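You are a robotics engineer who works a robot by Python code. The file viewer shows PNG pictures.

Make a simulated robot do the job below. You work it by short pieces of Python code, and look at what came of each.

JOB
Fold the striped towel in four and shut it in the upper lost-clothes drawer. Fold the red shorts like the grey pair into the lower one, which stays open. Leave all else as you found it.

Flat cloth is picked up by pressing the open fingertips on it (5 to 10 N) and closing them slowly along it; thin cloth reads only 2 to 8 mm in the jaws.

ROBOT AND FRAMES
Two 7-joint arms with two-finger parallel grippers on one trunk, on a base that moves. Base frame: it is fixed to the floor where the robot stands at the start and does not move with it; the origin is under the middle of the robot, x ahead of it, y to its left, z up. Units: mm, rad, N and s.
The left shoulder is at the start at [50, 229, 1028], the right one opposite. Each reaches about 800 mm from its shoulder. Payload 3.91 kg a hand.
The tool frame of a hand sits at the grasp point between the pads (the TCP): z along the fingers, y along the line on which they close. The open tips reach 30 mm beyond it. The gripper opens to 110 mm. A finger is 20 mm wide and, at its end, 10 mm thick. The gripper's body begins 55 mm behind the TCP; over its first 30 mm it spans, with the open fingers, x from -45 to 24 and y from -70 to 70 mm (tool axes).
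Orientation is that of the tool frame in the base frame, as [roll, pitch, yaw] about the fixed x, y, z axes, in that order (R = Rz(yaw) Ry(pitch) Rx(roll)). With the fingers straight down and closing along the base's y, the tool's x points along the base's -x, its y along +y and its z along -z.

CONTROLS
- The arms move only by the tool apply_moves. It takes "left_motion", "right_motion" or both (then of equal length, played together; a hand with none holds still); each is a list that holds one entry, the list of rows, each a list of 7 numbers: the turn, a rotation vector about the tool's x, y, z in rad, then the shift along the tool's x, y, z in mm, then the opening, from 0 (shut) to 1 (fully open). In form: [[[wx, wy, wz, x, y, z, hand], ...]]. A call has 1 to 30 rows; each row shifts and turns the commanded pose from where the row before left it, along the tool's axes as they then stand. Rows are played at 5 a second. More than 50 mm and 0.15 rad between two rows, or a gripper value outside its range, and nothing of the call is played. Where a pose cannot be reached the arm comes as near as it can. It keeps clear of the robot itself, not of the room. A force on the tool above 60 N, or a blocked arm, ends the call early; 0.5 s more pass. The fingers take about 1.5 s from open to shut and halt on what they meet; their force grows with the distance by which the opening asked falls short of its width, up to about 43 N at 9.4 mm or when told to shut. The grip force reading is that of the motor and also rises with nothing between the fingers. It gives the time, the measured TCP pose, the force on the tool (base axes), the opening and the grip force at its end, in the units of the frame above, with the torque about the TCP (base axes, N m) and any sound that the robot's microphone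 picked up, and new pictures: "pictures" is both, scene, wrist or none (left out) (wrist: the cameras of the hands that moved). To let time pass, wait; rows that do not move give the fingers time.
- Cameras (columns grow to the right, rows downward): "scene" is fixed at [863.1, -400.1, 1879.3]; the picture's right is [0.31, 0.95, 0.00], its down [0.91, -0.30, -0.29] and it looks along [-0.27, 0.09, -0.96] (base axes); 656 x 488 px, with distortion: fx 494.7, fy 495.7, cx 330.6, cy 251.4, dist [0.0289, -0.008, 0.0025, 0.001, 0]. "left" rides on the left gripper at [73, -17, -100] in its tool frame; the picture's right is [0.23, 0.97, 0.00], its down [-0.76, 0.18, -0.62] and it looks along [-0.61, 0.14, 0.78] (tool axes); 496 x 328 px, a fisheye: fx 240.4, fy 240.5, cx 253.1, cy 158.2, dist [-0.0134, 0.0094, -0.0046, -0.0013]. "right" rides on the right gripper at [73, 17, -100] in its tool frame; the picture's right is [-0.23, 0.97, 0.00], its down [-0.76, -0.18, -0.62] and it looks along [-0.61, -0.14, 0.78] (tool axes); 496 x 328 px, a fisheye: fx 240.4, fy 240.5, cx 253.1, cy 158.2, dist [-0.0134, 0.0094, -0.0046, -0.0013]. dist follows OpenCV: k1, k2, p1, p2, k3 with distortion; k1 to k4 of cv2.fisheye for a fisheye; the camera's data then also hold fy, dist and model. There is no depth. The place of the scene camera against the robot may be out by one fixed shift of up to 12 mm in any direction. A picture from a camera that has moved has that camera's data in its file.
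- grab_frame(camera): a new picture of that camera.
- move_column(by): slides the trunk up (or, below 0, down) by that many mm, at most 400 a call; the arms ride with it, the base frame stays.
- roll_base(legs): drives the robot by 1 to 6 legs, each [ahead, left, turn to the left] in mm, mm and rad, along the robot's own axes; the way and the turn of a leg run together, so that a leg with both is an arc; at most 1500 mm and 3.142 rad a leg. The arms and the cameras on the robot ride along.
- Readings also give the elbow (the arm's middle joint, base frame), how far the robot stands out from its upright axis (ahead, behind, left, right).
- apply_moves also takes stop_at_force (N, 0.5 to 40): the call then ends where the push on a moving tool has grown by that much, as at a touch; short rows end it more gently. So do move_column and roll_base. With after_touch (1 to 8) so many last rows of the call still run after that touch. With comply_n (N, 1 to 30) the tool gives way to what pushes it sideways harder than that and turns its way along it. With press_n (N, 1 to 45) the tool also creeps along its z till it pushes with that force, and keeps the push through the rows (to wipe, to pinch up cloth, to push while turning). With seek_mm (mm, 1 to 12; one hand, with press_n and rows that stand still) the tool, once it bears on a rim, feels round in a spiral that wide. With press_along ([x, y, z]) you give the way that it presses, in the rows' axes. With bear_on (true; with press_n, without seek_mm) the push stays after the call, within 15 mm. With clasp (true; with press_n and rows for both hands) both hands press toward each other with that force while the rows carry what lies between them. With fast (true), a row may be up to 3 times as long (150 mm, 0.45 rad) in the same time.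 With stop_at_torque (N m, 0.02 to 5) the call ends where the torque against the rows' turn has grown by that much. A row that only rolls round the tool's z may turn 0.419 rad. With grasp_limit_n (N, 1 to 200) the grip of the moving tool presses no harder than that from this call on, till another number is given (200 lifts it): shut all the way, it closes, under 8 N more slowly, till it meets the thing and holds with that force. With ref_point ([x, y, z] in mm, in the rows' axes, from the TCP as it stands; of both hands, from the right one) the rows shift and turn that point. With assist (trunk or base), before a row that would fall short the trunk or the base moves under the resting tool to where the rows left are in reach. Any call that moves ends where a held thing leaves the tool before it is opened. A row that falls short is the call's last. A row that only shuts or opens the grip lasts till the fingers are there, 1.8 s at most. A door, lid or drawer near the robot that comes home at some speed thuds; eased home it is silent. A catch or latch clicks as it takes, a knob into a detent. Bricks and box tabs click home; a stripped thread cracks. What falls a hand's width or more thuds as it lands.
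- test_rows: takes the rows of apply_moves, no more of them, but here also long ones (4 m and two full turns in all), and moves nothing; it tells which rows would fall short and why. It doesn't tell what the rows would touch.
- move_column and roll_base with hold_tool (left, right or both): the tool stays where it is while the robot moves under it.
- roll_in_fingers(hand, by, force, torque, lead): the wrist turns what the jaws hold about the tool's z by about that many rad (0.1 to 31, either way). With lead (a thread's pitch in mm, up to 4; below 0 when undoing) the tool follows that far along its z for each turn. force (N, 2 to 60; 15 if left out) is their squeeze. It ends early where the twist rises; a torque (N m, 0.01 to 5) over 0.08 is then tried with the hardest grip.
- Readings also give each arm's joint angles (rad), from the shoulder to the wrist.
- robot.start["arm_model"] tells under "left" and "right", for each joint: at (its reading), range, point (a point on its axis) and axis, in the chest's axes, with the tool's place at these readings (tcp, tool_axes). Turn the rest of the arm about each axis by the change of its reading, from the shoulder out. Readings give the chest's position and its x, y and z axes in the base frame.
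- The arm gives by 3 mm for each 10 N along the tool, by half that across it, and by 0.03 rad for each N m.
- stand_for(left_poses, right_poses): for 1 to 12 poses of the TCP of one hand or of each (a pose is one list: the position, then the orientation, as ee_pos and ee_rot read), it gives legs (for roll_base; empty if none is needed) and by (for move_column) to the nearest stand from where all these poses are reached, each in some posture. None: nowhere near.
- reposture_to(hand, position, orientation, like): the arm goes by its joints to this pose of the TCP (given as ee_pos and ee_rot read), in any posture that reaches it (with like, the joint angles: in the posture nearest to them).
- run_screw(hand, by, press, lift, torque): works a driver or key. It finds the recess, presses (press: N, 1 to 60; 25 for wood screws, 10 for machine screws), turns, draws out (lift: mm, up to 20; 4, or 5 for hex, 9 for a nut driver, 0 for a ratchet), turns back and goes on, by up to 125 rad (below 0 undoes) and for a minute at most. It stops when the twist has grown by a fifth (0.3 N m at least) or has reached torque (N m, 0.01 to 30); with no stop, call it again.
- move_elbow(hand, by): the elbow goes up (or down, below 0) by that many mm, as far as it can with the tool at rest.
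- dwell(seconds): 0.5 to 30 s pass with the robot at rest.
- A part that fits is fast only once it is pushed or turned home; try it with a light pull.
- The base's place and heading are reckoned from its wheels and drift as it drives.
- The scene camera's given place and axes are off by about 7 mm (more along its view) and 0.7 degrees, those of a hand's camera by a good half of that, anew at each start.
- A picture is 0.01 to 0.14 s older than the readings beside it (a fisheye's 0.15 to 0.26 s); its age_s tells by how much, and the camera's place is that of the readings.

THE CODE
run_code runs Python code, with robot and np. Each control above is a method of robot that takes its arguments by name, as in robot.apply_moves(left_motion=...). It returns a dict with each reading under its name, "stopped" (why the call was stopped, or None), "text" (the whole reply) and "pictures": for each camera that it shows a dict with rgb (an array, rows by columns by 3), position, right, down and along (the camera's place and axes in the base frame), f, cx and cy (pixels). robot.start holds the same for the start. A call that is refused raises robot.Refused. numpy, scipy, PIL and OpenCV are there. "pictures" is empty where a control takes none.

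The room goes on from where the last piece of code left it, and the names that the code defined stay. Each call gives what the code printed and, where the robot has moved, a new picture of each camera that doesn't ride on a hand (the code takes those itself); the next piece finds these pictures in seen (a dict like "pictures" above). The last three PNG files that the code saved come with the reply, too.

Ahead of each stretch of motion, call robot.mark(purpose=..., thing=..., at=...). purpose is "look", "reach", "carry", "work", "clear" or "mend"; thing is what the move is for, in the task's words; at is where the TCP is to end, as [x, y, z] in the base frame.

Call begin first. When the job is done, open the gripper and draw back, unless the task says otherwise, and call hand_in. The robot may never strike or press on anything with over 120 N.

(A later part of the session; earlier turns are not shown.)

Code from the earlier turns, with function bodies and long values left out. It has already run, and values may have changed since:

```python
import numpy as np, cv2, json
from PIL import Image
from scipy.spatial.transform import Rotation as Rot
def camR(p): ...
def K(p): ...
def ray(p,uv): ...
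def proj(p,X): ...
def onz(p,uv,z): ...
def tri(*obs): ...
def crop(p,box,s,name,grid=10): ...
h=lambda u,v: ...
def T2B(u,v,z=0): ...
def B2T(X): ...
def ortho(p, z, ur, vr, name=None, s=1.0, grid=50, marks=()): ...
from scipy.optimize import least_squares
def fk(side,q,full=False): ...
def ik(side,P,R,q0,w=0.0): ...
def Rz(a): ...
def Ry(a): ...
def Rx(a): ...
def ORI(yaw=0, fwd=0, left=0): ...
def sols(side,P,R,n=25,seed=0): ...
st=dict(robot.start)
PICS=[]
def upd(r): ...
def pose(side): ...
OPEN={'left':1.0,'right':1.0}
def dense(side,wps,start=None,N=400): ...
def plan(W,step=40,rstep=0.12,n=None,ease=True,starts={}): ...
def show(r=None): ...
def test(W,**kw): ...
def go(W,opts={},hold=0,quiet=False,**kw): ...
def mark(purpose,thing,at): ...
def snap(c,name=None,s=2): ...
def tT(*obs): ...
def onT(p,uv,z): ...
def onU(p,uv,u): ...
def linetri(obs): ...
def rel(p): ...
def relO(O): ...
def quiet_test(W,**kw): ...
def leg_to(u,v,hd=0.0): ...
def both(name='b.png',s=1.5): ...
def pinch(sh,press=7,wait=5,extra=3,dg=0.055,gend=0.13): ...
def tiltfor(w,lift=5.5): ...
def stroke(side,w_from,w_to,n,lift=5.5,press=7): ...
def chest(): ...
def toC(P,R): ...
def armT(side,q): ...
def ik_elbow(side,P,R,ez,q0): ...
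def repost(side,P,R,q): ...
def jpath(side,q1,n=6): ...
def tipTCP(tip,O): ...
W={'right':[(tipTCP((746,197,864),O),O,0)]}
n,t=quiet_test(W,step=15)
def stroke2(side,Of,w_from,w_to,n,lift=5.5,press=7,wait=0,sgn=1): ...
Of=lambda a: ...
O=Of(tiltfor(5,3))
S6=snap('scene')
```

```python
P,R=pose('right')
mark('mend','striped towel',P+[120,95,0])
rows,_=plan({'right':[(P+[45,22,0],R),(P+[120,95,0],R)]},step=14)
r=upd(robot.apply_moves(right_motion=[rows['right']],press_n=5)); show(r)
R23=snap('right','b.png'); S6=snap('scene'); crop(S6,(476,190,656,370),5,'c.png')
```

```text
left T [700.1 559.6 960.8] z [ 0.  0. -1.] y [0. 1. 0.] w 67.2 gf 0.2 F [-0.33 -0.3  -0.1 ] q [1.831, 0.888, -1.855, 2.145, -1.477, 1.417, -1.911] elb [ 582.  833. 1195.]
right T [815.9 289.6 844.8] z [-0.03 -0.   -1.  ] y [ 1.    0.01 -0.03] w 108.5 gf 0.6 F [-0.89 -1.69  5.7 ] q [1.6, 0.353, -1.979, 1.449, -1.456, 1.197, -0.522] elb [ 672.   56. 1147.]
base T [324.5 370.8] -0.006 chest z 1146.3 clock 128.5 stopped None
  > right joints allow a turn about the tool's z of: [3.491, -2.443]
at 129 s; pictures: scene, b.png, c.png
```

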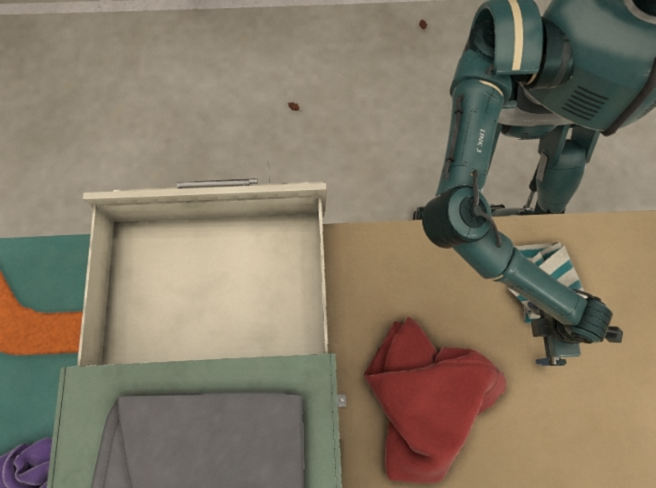

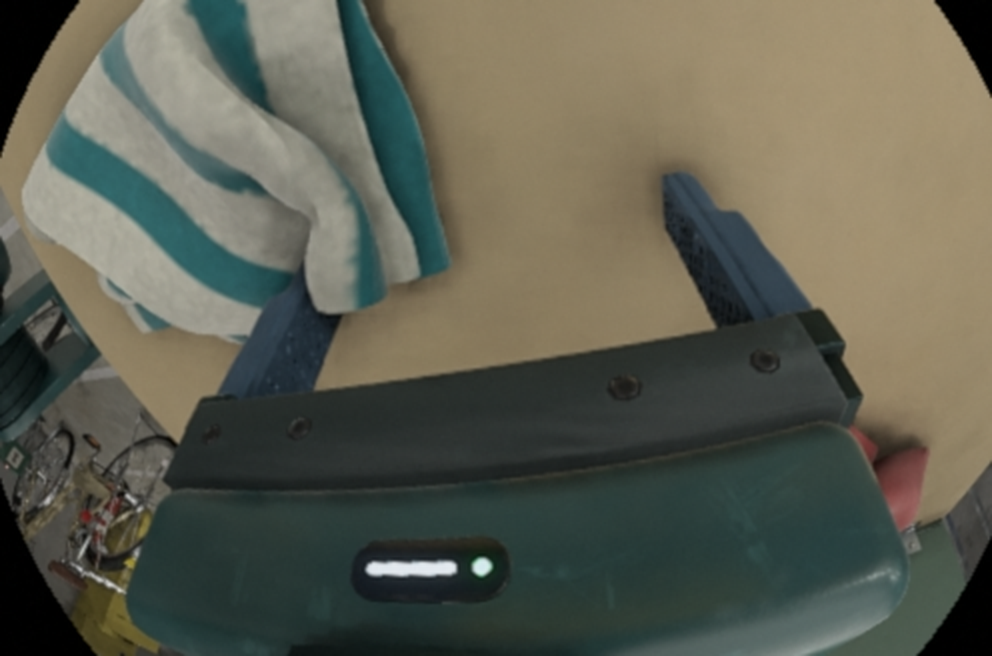

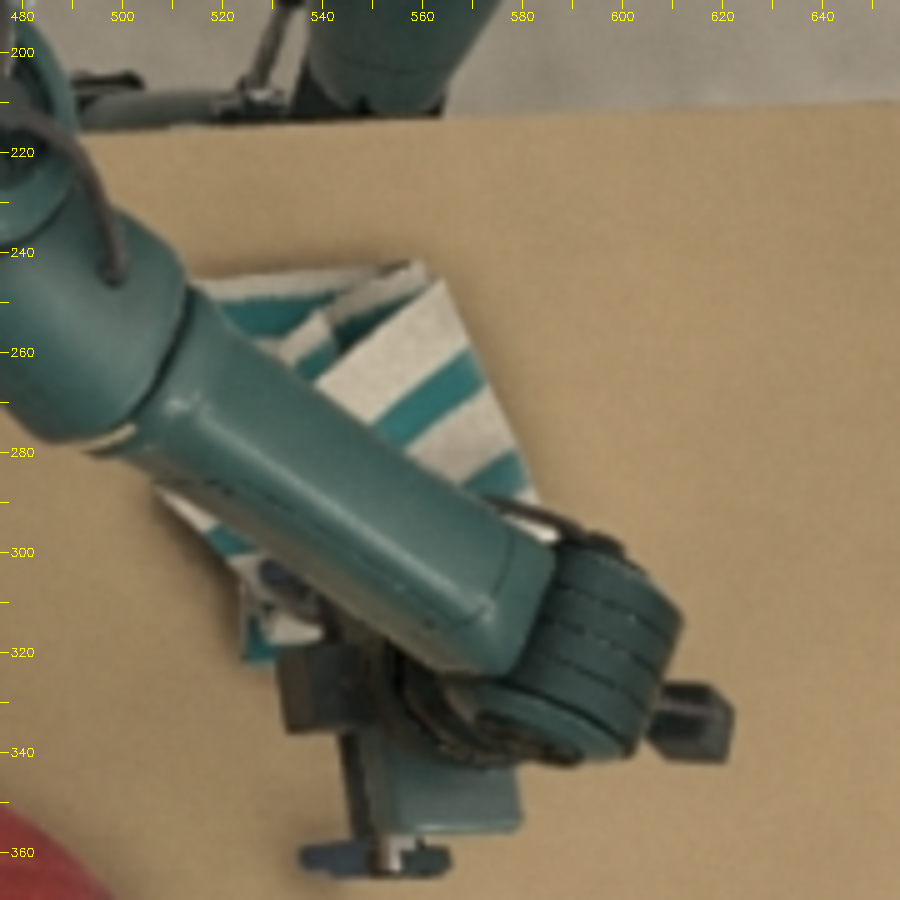

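```python
P,R=pose('right')
mark('clear','striped towel',(760,60,950))
W={'right':[(P+[-4,0,35],R,1.0),((770,270,930),ORI(-90),0.8)]}
r=go(W,step=25,quiet=True)
R24=snap('right','b.png'); ortho(R24,815,(570,850),(200,480),'a.png',s=3,grid=25)
q,e=ik_elbow('right',(770,50,950),ORI(-90),1260,np.array(st['right_joint angles'])); print(q,e); jpath('right',q,4)
```

```text
[ 2.27  0.92 -2.53  1.81 -1.24  1.14 -0.95] 1.4706750140804237e-14
[770. 270. 928.] z [ 0.01  0.   -1.  ] elb [ 647.    7. 1198.] wr [ 768.  270. 1118.]
[784. 188. 936.] z [ 0.01 -0.05 -1.  ] elb [ 616.  -30. 1230.] wr [ 782.  198. 1126.]
[784. 113. 945.] z [ 0.01 -0.05 -1.  ] elb [ 577.  -64. 1251.] wr [ 783.  123. 1135.]
[770.  50. 950.] z [ 0.  0. -1.] elb [ 535.  -94. 1260.] wr [ 770.   50. 1140.]
at 130 s; pictures: scene, b.png, a.png
```

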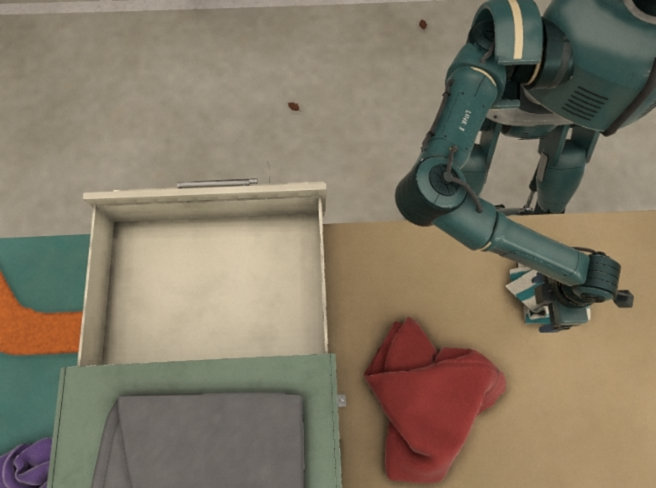

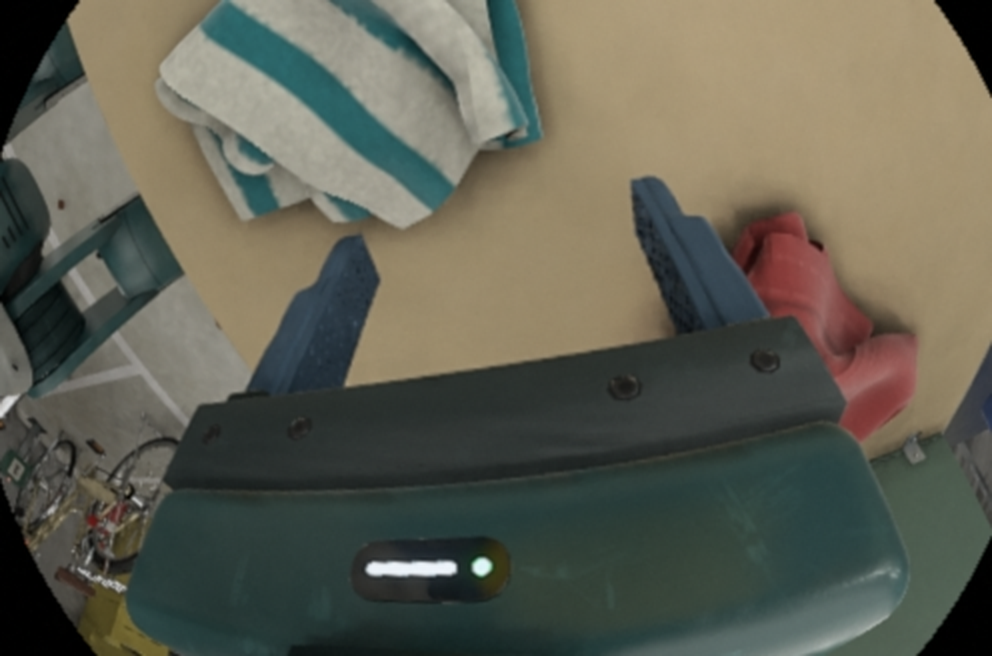

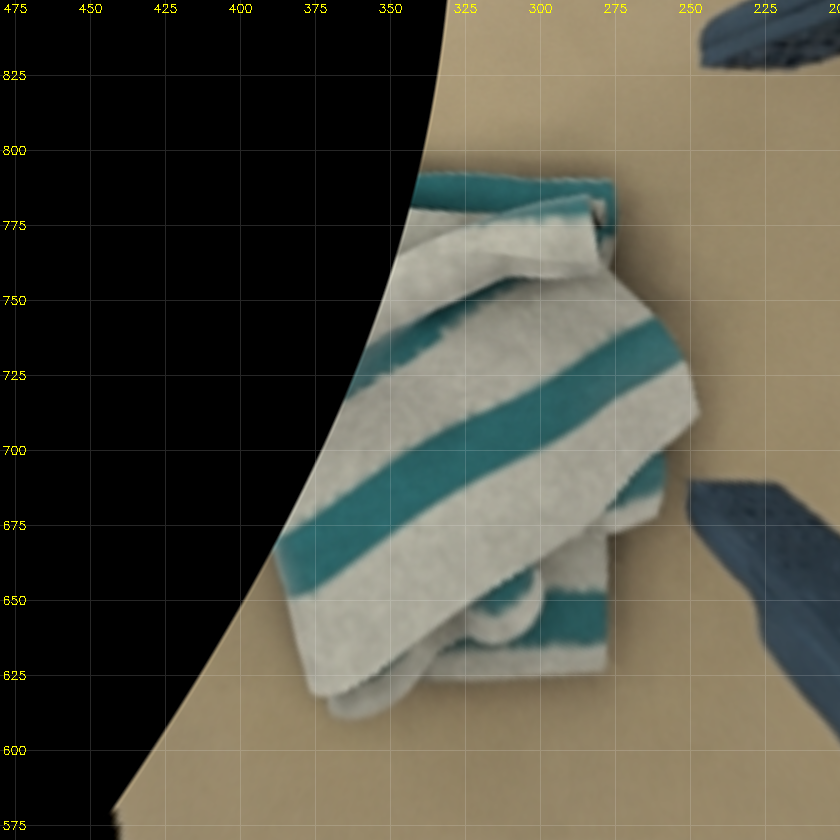

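```python
def camtool(p,side):
    P=np.array(st[side+'_ee_pos']); R=Rot.from_euler('xyz',st[side+'_ee_rot']).as_matrix()
    return R.T@(p['position']-P), camR(p)@R
TIP={'left':[(110,-1,(333,196)),(110,1,(672,268)),(56.3,-1,(417,210)),(56.3,1,(601,251)),(89.8,-1,(364,202)),(89.8,1,(645,262))],
     'right':[(108.5,1,(663,174)),(65.5,1,(598,183)),(65.5,-1,(391,229)),(46.2,1,(565,190)),(46.2,-1,(421,221)),(88,1,(631,179)),(88,-1,(361,235))]}
CORR={}
for side in ('left','right'):
    p=snap(side); t0,Rc=camtool(p,side)
    def f(d):
        q=dict(p); q['position']=t0+d; q['right'],q['down'],q['along']=Rc
        return np.concatenate([proj(q,[10,sg*w/2,30])[0]-np.array(h(*uv)) for w,sg,uv in TIP[side]])
    s_=least_squares(f,np.zeros(3)); print(side,t0,s_.x,np.round(s_.fun,1)); CORR[side]=s_.x
def snap(c,name=None,s=2):
    p=dict(robot.grab_frame(camera=c)['pictures'][c])
    if c in CORR:
        R=Rot.from_euler('xyz',st[c+'_ee_rot']).as_matrix(); p['position']=p['position']+R@CORR[c]
    PICS.append((c,p))
    if name:
        im=Image.fromarray(p['rgb']); im.resize((im.width*s,im.height*s),Image.LANCZOS).save(name)
    return p
R24=snap('right'); S7=snap('scene'); crop(S7,(476,230,636,350),6,'c.png'); crop(R24,(60,0,290,130),6,'b.png')
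print('outer corner',tT((S7,(505.5,286.5)),(R24,h(402,228))),onT(R24,h(402,228),808),onT(S7,(505.5,286.5),806))
print('inner corner',onT(R24,h(336,223),808),'lower near',onT(R24,h(242,221),812),'lower far',onT(R24,h(541,140),815))
```

```text
left [  73.86  -16.72 -101.13] [ 2.71 -0.03  3.44] [-0.4  0.9  0.7 -0.6  0.5  1.1 -1.3 -1.  -0.1  0.4  0.7 -0.9]
right [ 73.    18.08 -99.88] [-2.7   1.13 -4.69] [ 0.4 -0.5 -1.   0.6  0.6 -0.4  0.   0.  -0.4  0.1  0.4 -0.4  0.1  0.6]
outer corner (array([711.9, 238.4, 806. ]), [3.4, 3.4]) [709.1 239.4 808. ] [715.3 237.5 806. ]
inner corner [674.6 252.7 808. ] lower near [621.9 273.1 812. ] lower far [790.4 270.8 815. ]
at 130 s; pictures: c.png, b.png
```

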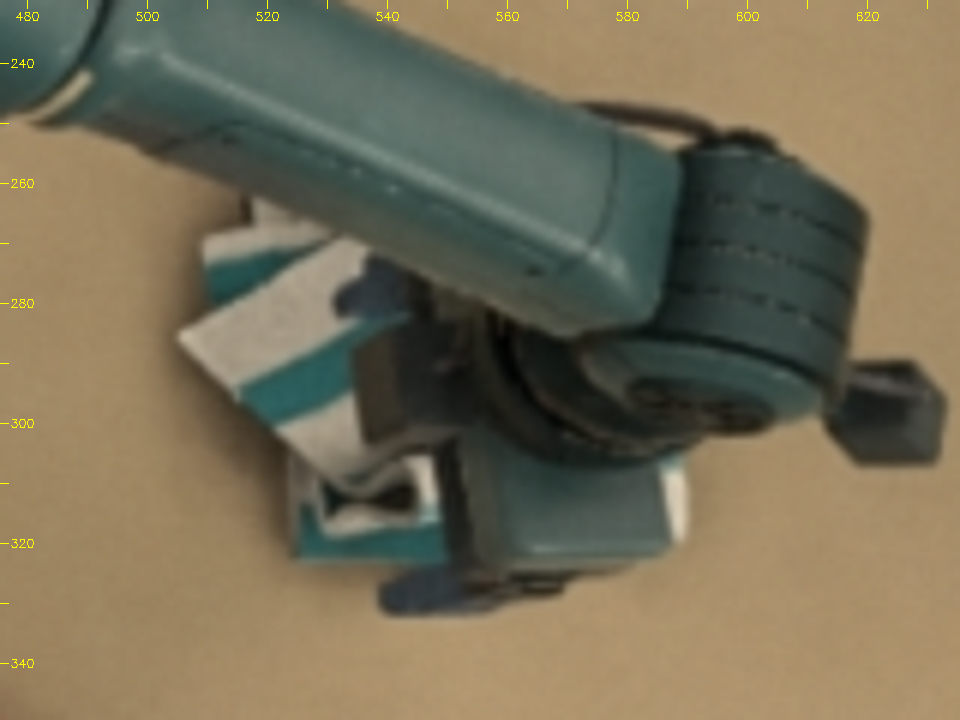

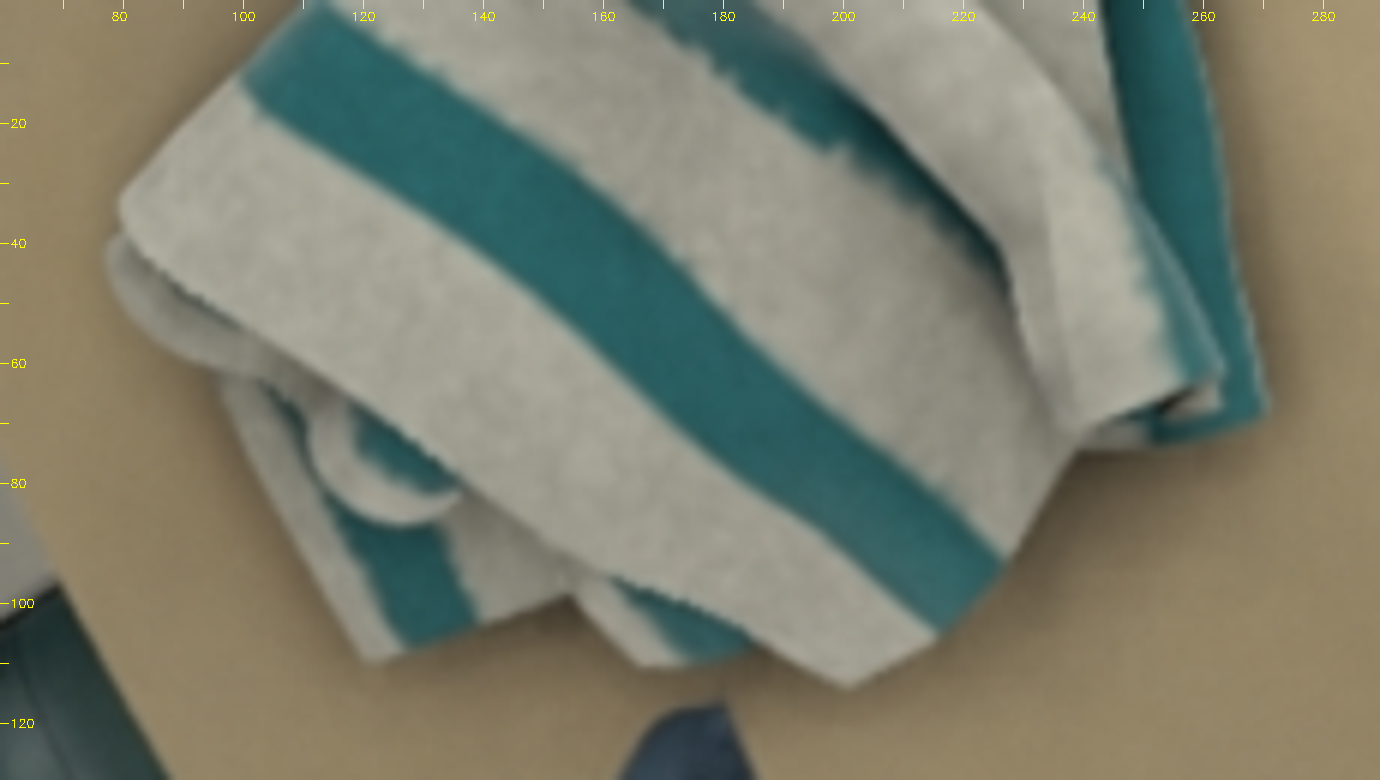

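```python
O=ORI(-75,0,22); c=np.array([716,247,806.]); tcp=c-O@np.array([-10,0,30]); print(tcp)
mark('mend','striped towel',tcp)
W={'right':[(tcp+[15,0,55],ORI(-80,0,14),0.2),(tcp+[0,0,22],O,0.0)]}
n,t=quiet_test(W,step=20); print(n,t)
if 'every row' in t: r=go(W,step=20)
R25=snap('right','b.png'); ortho(R25,808,(600,800),(170,370),'a.png',s=4,grid=25,marks=[c])
```

```text
[713.41 244.72 837.43]
8 every row is in reach
left T [700.3 559.5 960.7] z [ 0.  0. -1.] y [0. 1. 0.] w 67.2 gf 0.1 F [-0.14 -0.25 -0.3 ] q [1.829, 0.888, -1.857, 2.145, -1.482, 1.414, -1.911] elb [ 582.  833. 1196.]
right T [712.9 245.4 858.6] z [-0.    0.38 -0.93] y [0.97 0.24 0.1 ] w 0.0 gf 33.3 F [0.41 0.01 0.7 ] q [1.571, 0.866, -1.96, 2.023, -1.56, 0.874, -0.744] elb [ 588.  -79. 1140.]
base T [324.5 370.8] -0.006 chest z 1147.9 clock 132.1 stopped None
  > right joints allow a turn about the tool's z of: [3.665, -2.269]
at 132 s; pictures: scene, b.png, a.png
```

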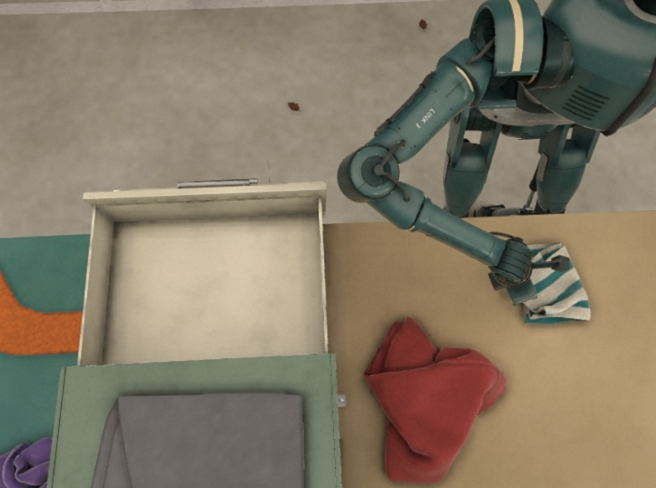

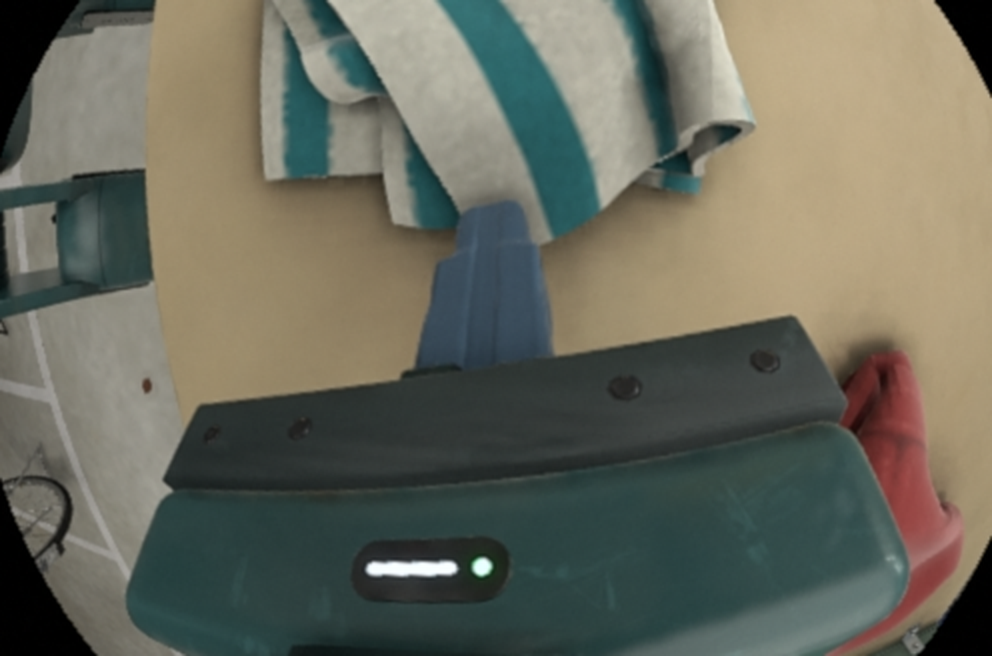

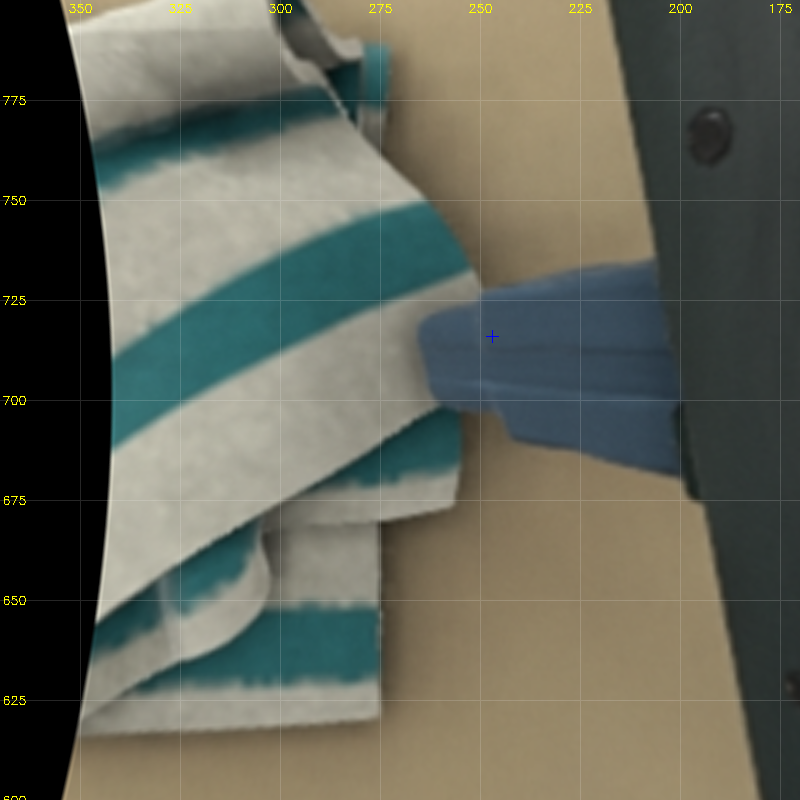

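```python
r=upd(robot.move_elbow(hand='right',by=120)); print(np.round(B2T(st['right_elbow'])))
r=go({'right':[(tcp+[1,2,3],O,0.0)]},step=12,quiet=True); print(np.round(B2T(st['right_elbow'])),st['right_contact_force'])
r=upd(robot.apply_moves(right_motion=[[[0]*7]*4],press_n=4,press_along=[float(a) for a in O.T@np.array([0,0,-1.])])); show(r)
R26=snap('right','b.png')
```

```text
[ 619.  -16. 1248.]
[ 624.  -20. 1226.] [0.6, -0.3, 1.4]
left T [700.3 559.6 960.6] z [ 0.  0. -1.] y [0. 1. 0.] w 67.2 gf 0.0 F [-0.32  0.02 -0.1 ] q [1.826, 0.888, -1.85, 2.145, -1.48, 1.421, -1.911] elb [ 582.  833. 1194.]
right T [713.9 247.6 839. ] z [-0.    0.38 -0.93] y [0.97 0.24 0.1 ] w 0.0 gf 33.3 F [ 0.73 -0.01  2.3 ] q [1.936, 0.599, -2.512, 1.991, -1.262, 0.445, -0.845] elb [ 625.  -19. 1225.]
base T [324.5 370.8] -0.006 chest z 1146.5 clock 135.7 stopped None
  > right joints allow a turn about the tool's z of: [3.84, -2.269]
at 136 s; pictures: scene, b.png
```

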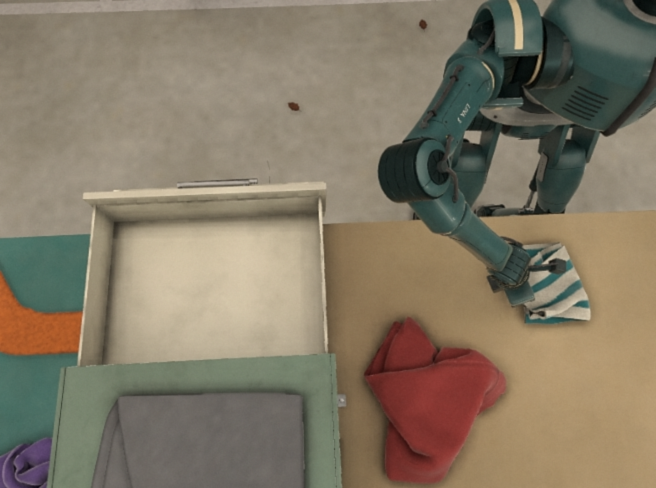

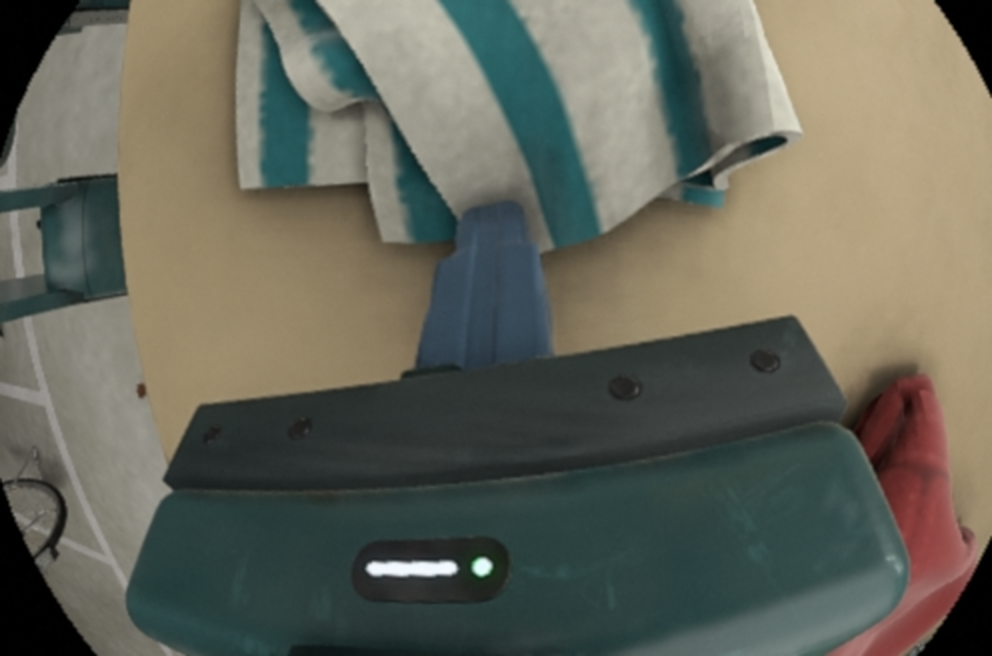

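```python
P,R=pose('right')
mark('mend','striped towel',(650,216,839))
rows,_=plan({'right':[((702,234,P[2]),R),((679,222,P[2]),R),((650,216,P[2]),R)]},step=10)
r=upd(robot.apply_moves(right_motion=[rows['right']],press_n=4,press_along=[float(a) for a in R.T@np.array([0,0,-1.])])); show(r)
R26=snap('right','b.png'); ortho(R26,808,(590,790),(150,350),'a.png',s=4,grid=25);
```

```text
left T [700.3 559.6 960.7] z [ 0.  0. -1.] y [0. 1. 0.] w 67.2 gf 0.0 F [-0.14 -0.25  0.  ] q [1.826, 0.888, -1.85, 2.145, -1.48, 1.421, -1.911] elb [ 582.  833. 1194.]
right T [650.7 215.8 837.3] z [ 0.    0.37 -0.93] y [0.97 0.24 0.1 ] w 0.0 gf 33.3 F [ 1.39 -0.14  3.5 ] q [1.969, 0.789, -2.585, 2.222, -1.639, 0.461, -0.593] elb [ 589.  -66. 1218.]
base T [324.5 370.8] -0.006 chest z 1146.5 clock 138.1 stopped None
  > right joints allow a turn about the tool's z of: [3.665, -2.443]
at 138 s; pictures: scene, b.png, a.png
```

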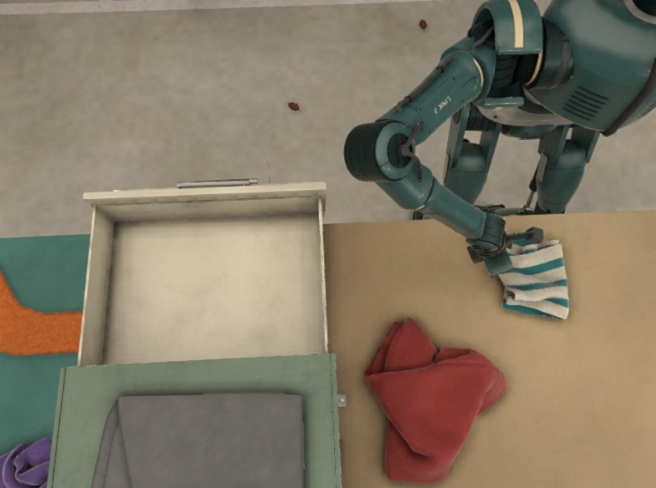

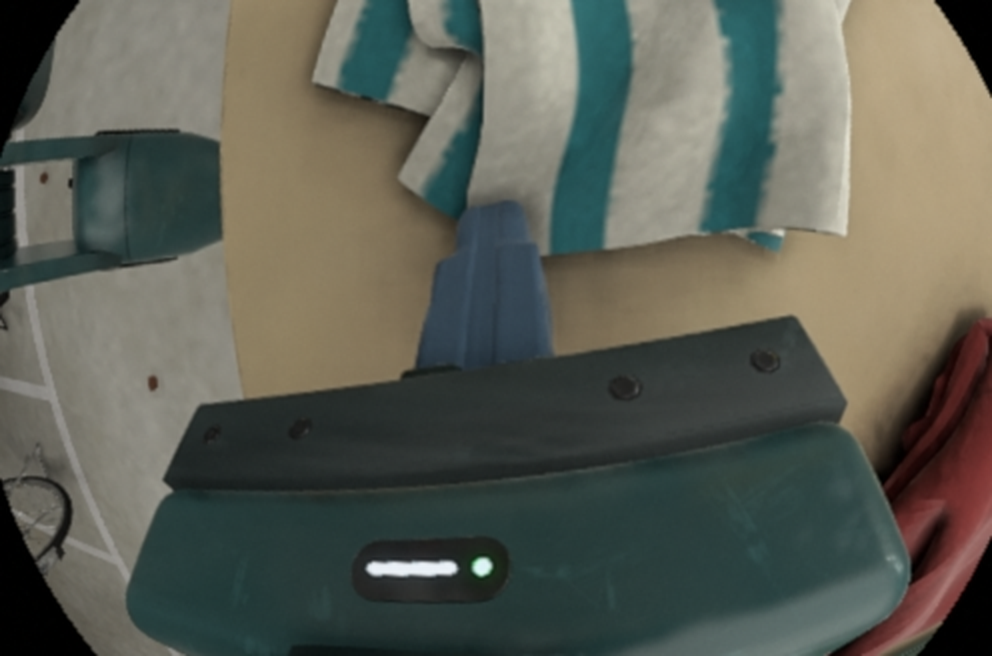

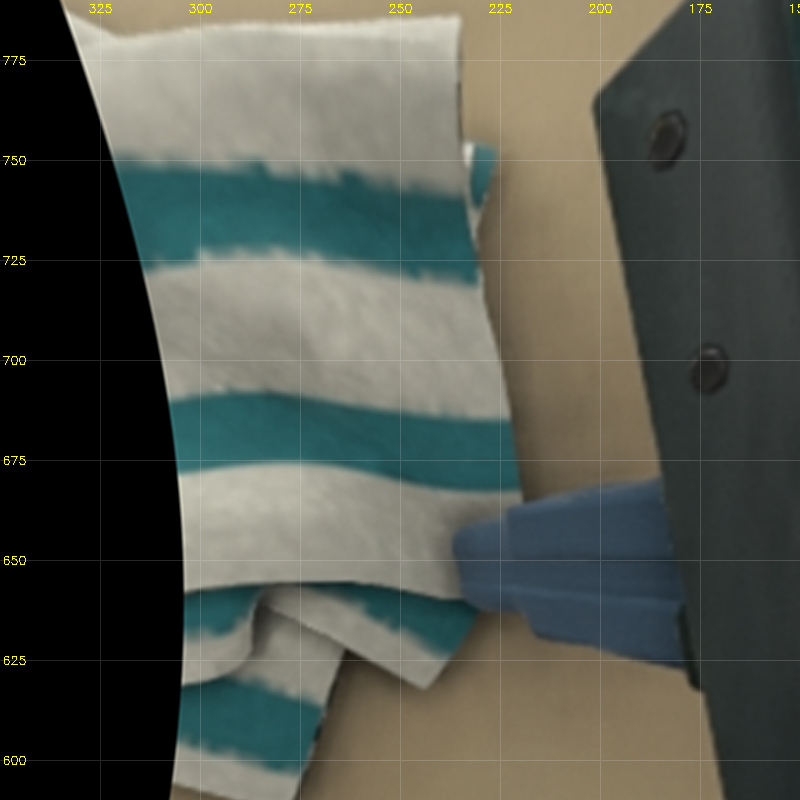

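```python
P,R=pose('right')
W={'right':[(P+[0,0,25],R,0.1),((653,236,880),ORI(-125,0,8),0.26),((653,238,868),ORI(-180),0.26)]}
n,t=quiet_test(W,step=25); print(n,t)
if 'every row' in t:
    mark('mend','striped towel',(653,238,840)); r=go(W,step=25)
R27=snap('right','b.png'); ortho(R27,810,(570,770),(150,350),'a.png',s=4,grid=25); S7=snap('scene'); crop(S7,(456,210,616,350),6,'c.png')
```

```text
20 every row is in reach
left T [700.4 559.7 960.5] z [ 0.  0. -1.] y [0. 1. 0.] w 67.2 gf 0.0 F [-0.22  0.04 -0.4 ] q [1.826, 0.888, -1.85, 2.145, -1.48, 1.421, -1.911] elb [ 582.  833. 1194.]
right T [653.1 238.5 866.5] z [-0. -0. -1.] y [-0. -1.  0.] w 29.2 gf 0.0 F [ 0.25 -0.14  0.2 ] q [1.775, 0.658, -2.135, 2.222, -1.709, 1.127, 1.548] elb [ 627.  -30. 1188.]
base T [324.5 370.8] -0.006 chest z 1146.6 clock 142.5 stopped None
  > right joints allow a turn about the tool's z of: [1.396, -4.538]
at 143 s; pictures: scene, b.png, a.png, c.png
```

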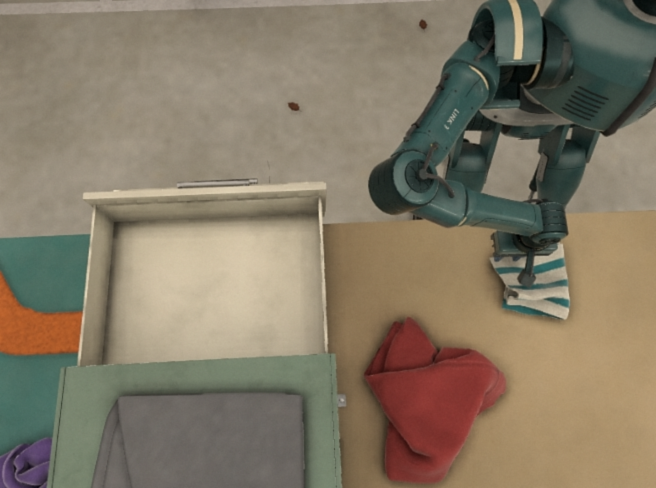

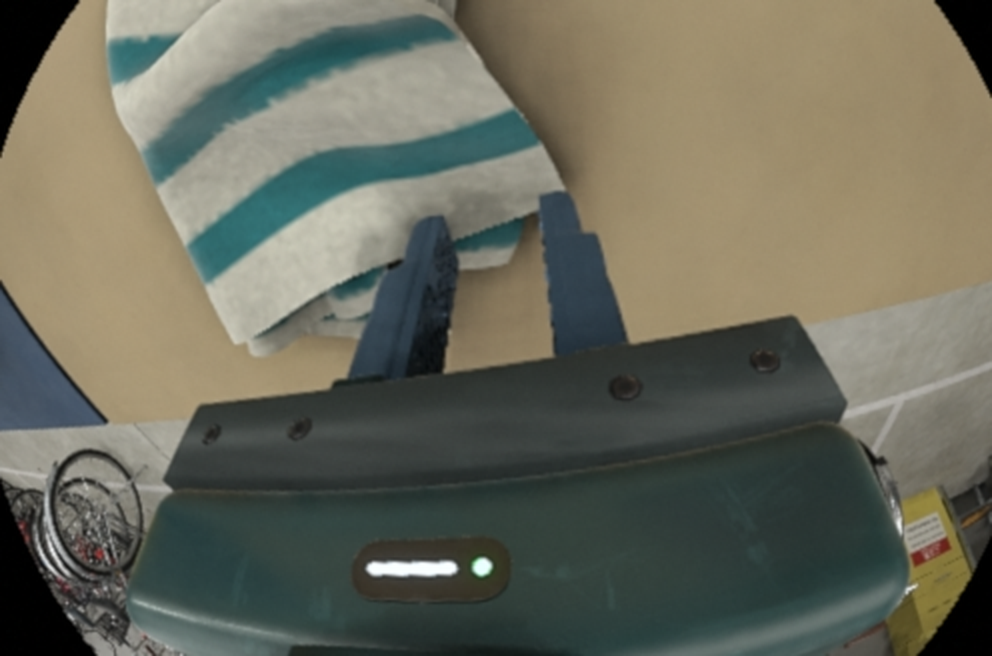

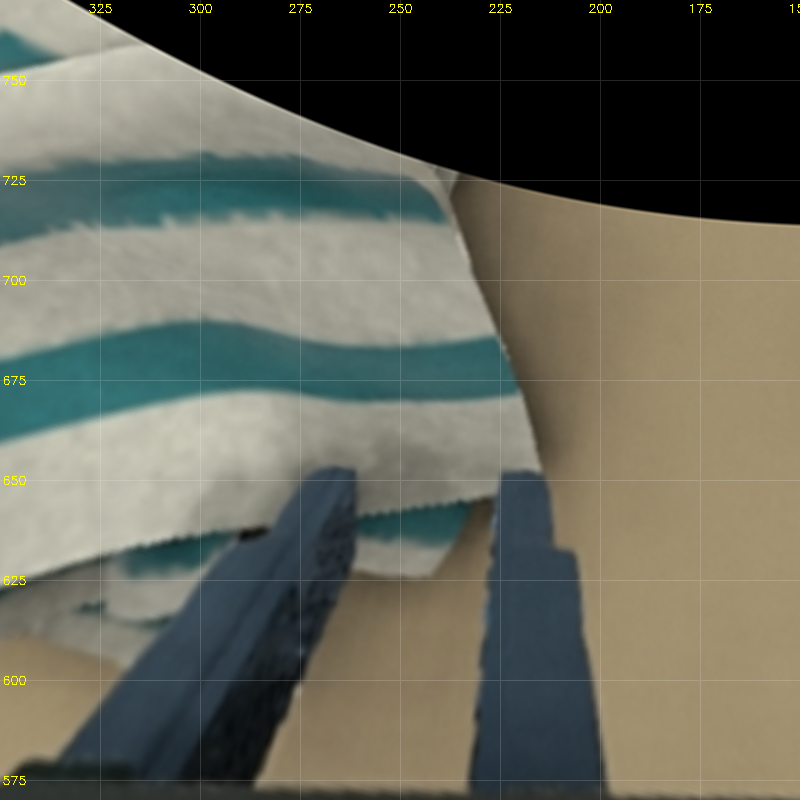

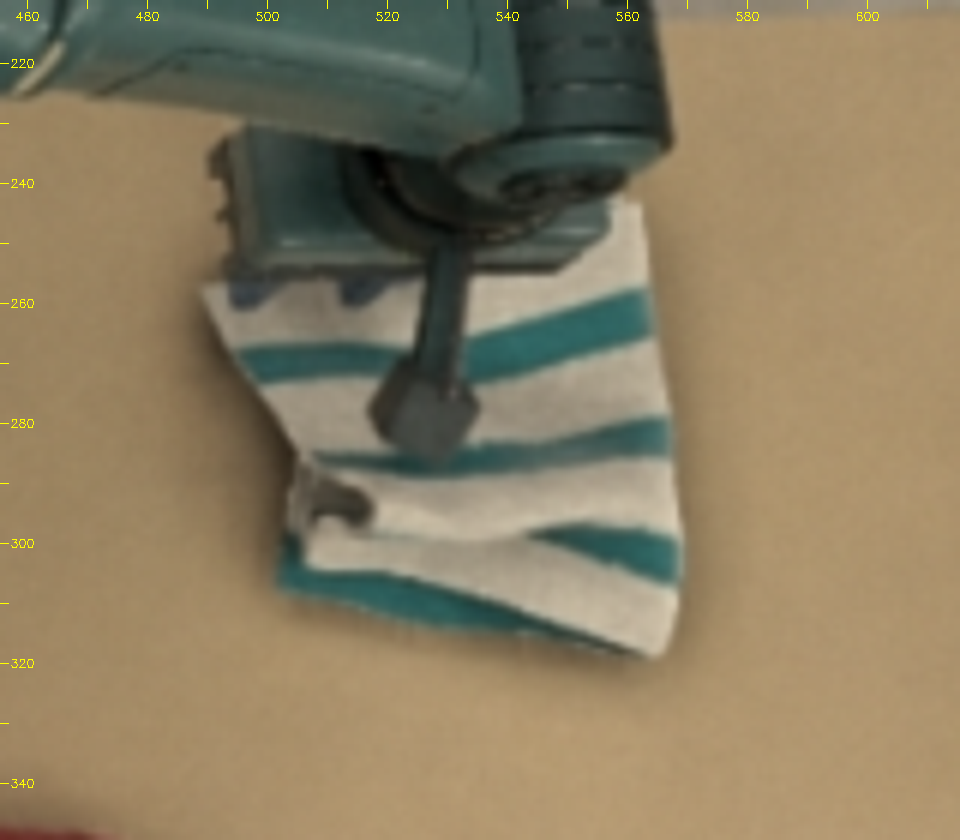

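```python
r=go({'right':[((657,240,848),ORI(-180),0.26)]},step=15,quiet=True)
pinch({'right':(0,10,0)},press=7,dg=0.04,gend=0.11)
R28=snap('right','b.png')
```

```text
left T [700.  559.8 960.6] z [ 0.  0. -1.] y [0. 1. 0.] w 67.2 gf 0.0 F [-0.22  0.04 -0.2 ] q [1.826, 0.888, -1.85, 2.145, -1.48, 1.419, -1.911] elb [ 582.  833. 1194.]
right T [657.1 250.5 842.5] z [ 0.    0.01 -1.  ] y [ 0.   -1.   -0.01] w 0.0 gf 32.7 F [-0.06  0.61  7.1 ] q [1.703, 0.606, -2.14, 2.168, -1.77, 1.098, 1.574] elb [ 638.  -17. 1171.]
base T [324.5 370.8] -0.006 chest z 1146.6 clock 147.0 stopped None
  > right joints allow a turn about the tool's z of: [1.396, -4.538]
at 147 s; pictures: scene, b.png
```

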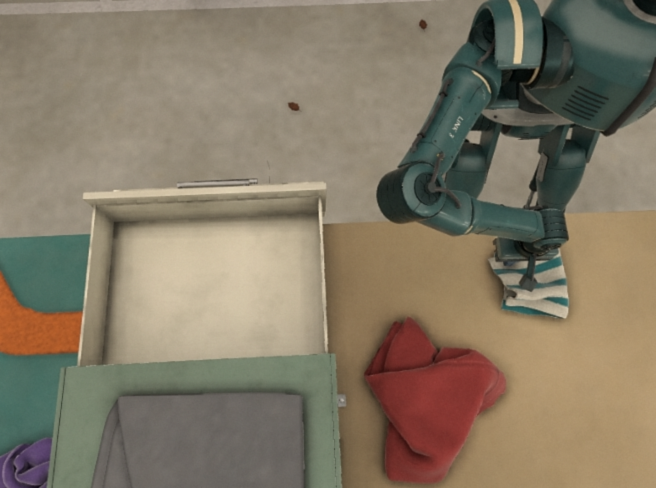

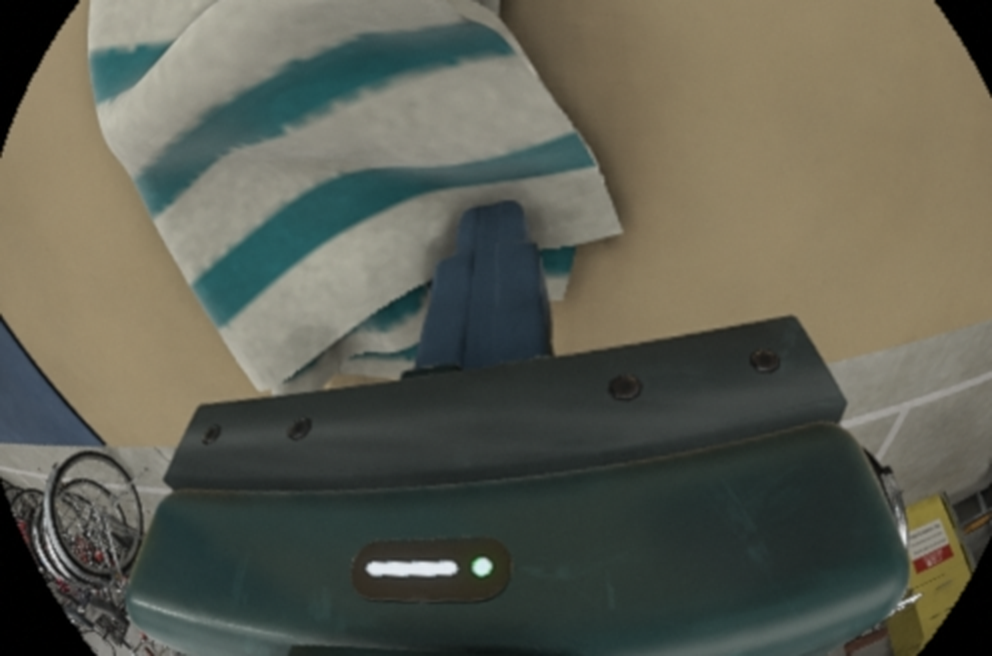

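```python
O=ORI(-180,0,12); tc=tipTCP((657,241,813),O)
r=go({'right':[((657,247,856),ORI(-180,0,5),0.12),(tc+[0,0,10],O,0.29),(tc+[0,0,2],O,0.29)]},step=12,quiet=True)
pinch({'right':(0,11,0)},press=8,dg=0.04,gend=0.11,wait=6)
R28=snap('right','b.png')
```

```text
left T [700.1 559.6 960.7] z [ 0.  0. -1.] y [0. 1. 0.] w 67.2 gf 0.0 F [-0.25  0.14  0.  ] q [1.826, 0.888, -1.85, 2.145, -1.48, 1.419, -1.911] elb [ 582.  833. 1194.]
right T [657.  245.4 840. ] z [-0.    0.2  -0.98] y [ 0.   -0.98 -0.2 ] w 6.0 gf 14.5 F [-0.11 -1.89  7.1 ] q [1.653, 0.778, -2.121, 2.194, -1.785, 0.937, 1.429] elb [ 607.  -60. 1155.]
base T [324.5 370.8] -0.006 chest z 1146.6 clock 151.6 stopped None
  > right joints allow a turn about the tool's z of: [1.571, -4.538]
at 152 s; pictures: scene, b.png
```

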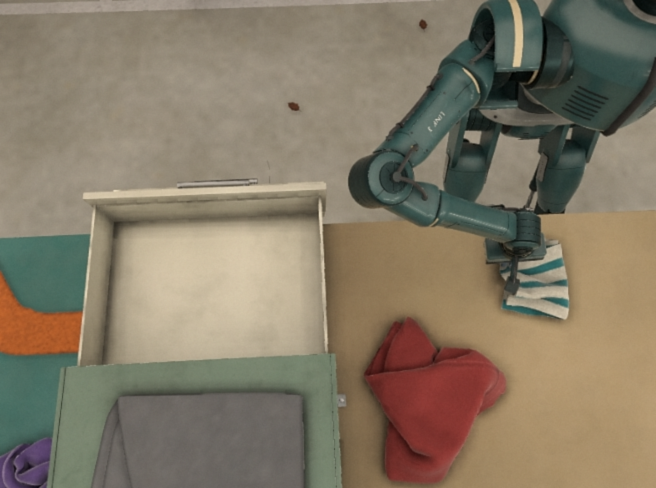

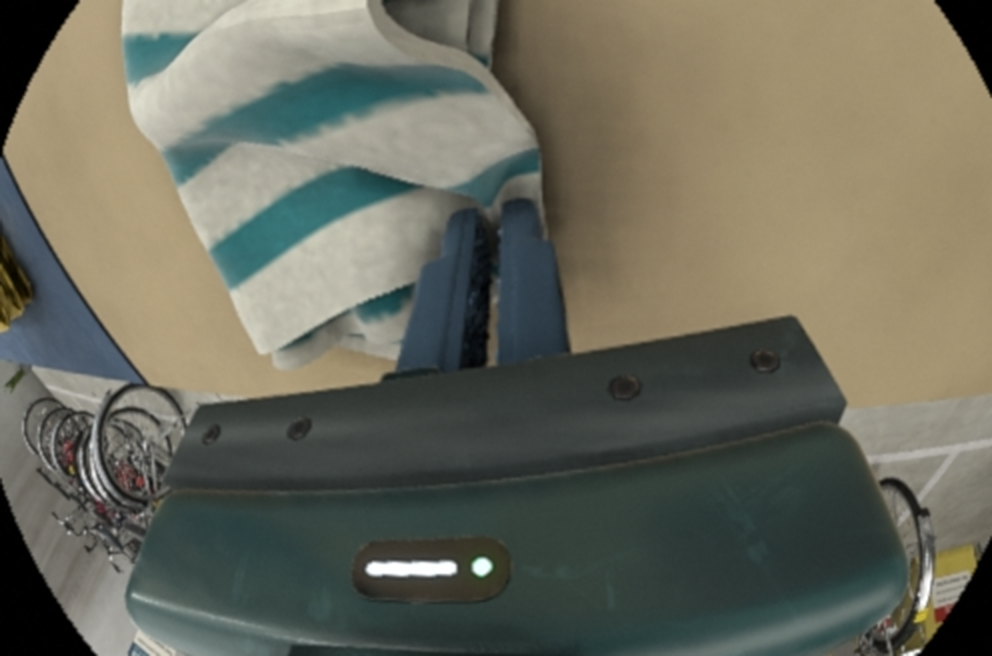

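```python
mark('mend','striped towel',(648,340,950))
W={'right':[((657,252,872),ORI(-180,0,10),0),((652,285,922),ORI(-180,0,5),0),((648,335,950),ORI(-180,0,0),0)],
   'left':[((702,575,962),ORI(0),0.6),((708,620,965),ORI(0),0.5),((715,665,968),ORI(0),0.4)]}
n,t=quiet_test(W,step=20); print(n,t)
if 'every row' in t: r=go(W,step=20)
R29=snap('right','b.png'); S7=snap('scene'); crop(S7,(476,190,656,350),6,'c.png')
```

```text
10 every row is in reach
left T [715.5 665.4 967.5] z [ 0.  0. -1.] y [0. 1. 0.] w 44.2 gf 0.0 F [ 0.01 -0.41 -0.1 ] q [1.836, 1.18, -1.845, 2.075, -1.497, 1.501, -2.26] elb [ 510.  884. 1178.]
right T [647.3 336.3 947.4] z [-0. -0. -1.] y [-0.01 -1.    0.  ] w 3.6 gf 42.9 F [ 0.25 -0.14  0.  ] q [1.866, 0.374, -1.887, 2.122, -1.436, 1.258, 1.686] elb [ 659.   50. 1227.]
base T [324.5 370.8] -0.006 chest z 1147.4 clock 154.1 stopped None
  > left joints allow a turn about the tool's z of: [0.698, -5.236]
  > right joints allow a turn about the tool's z of: [2.094, -4.712]
at 154 s; pictures: scene, b.png, c.png
```

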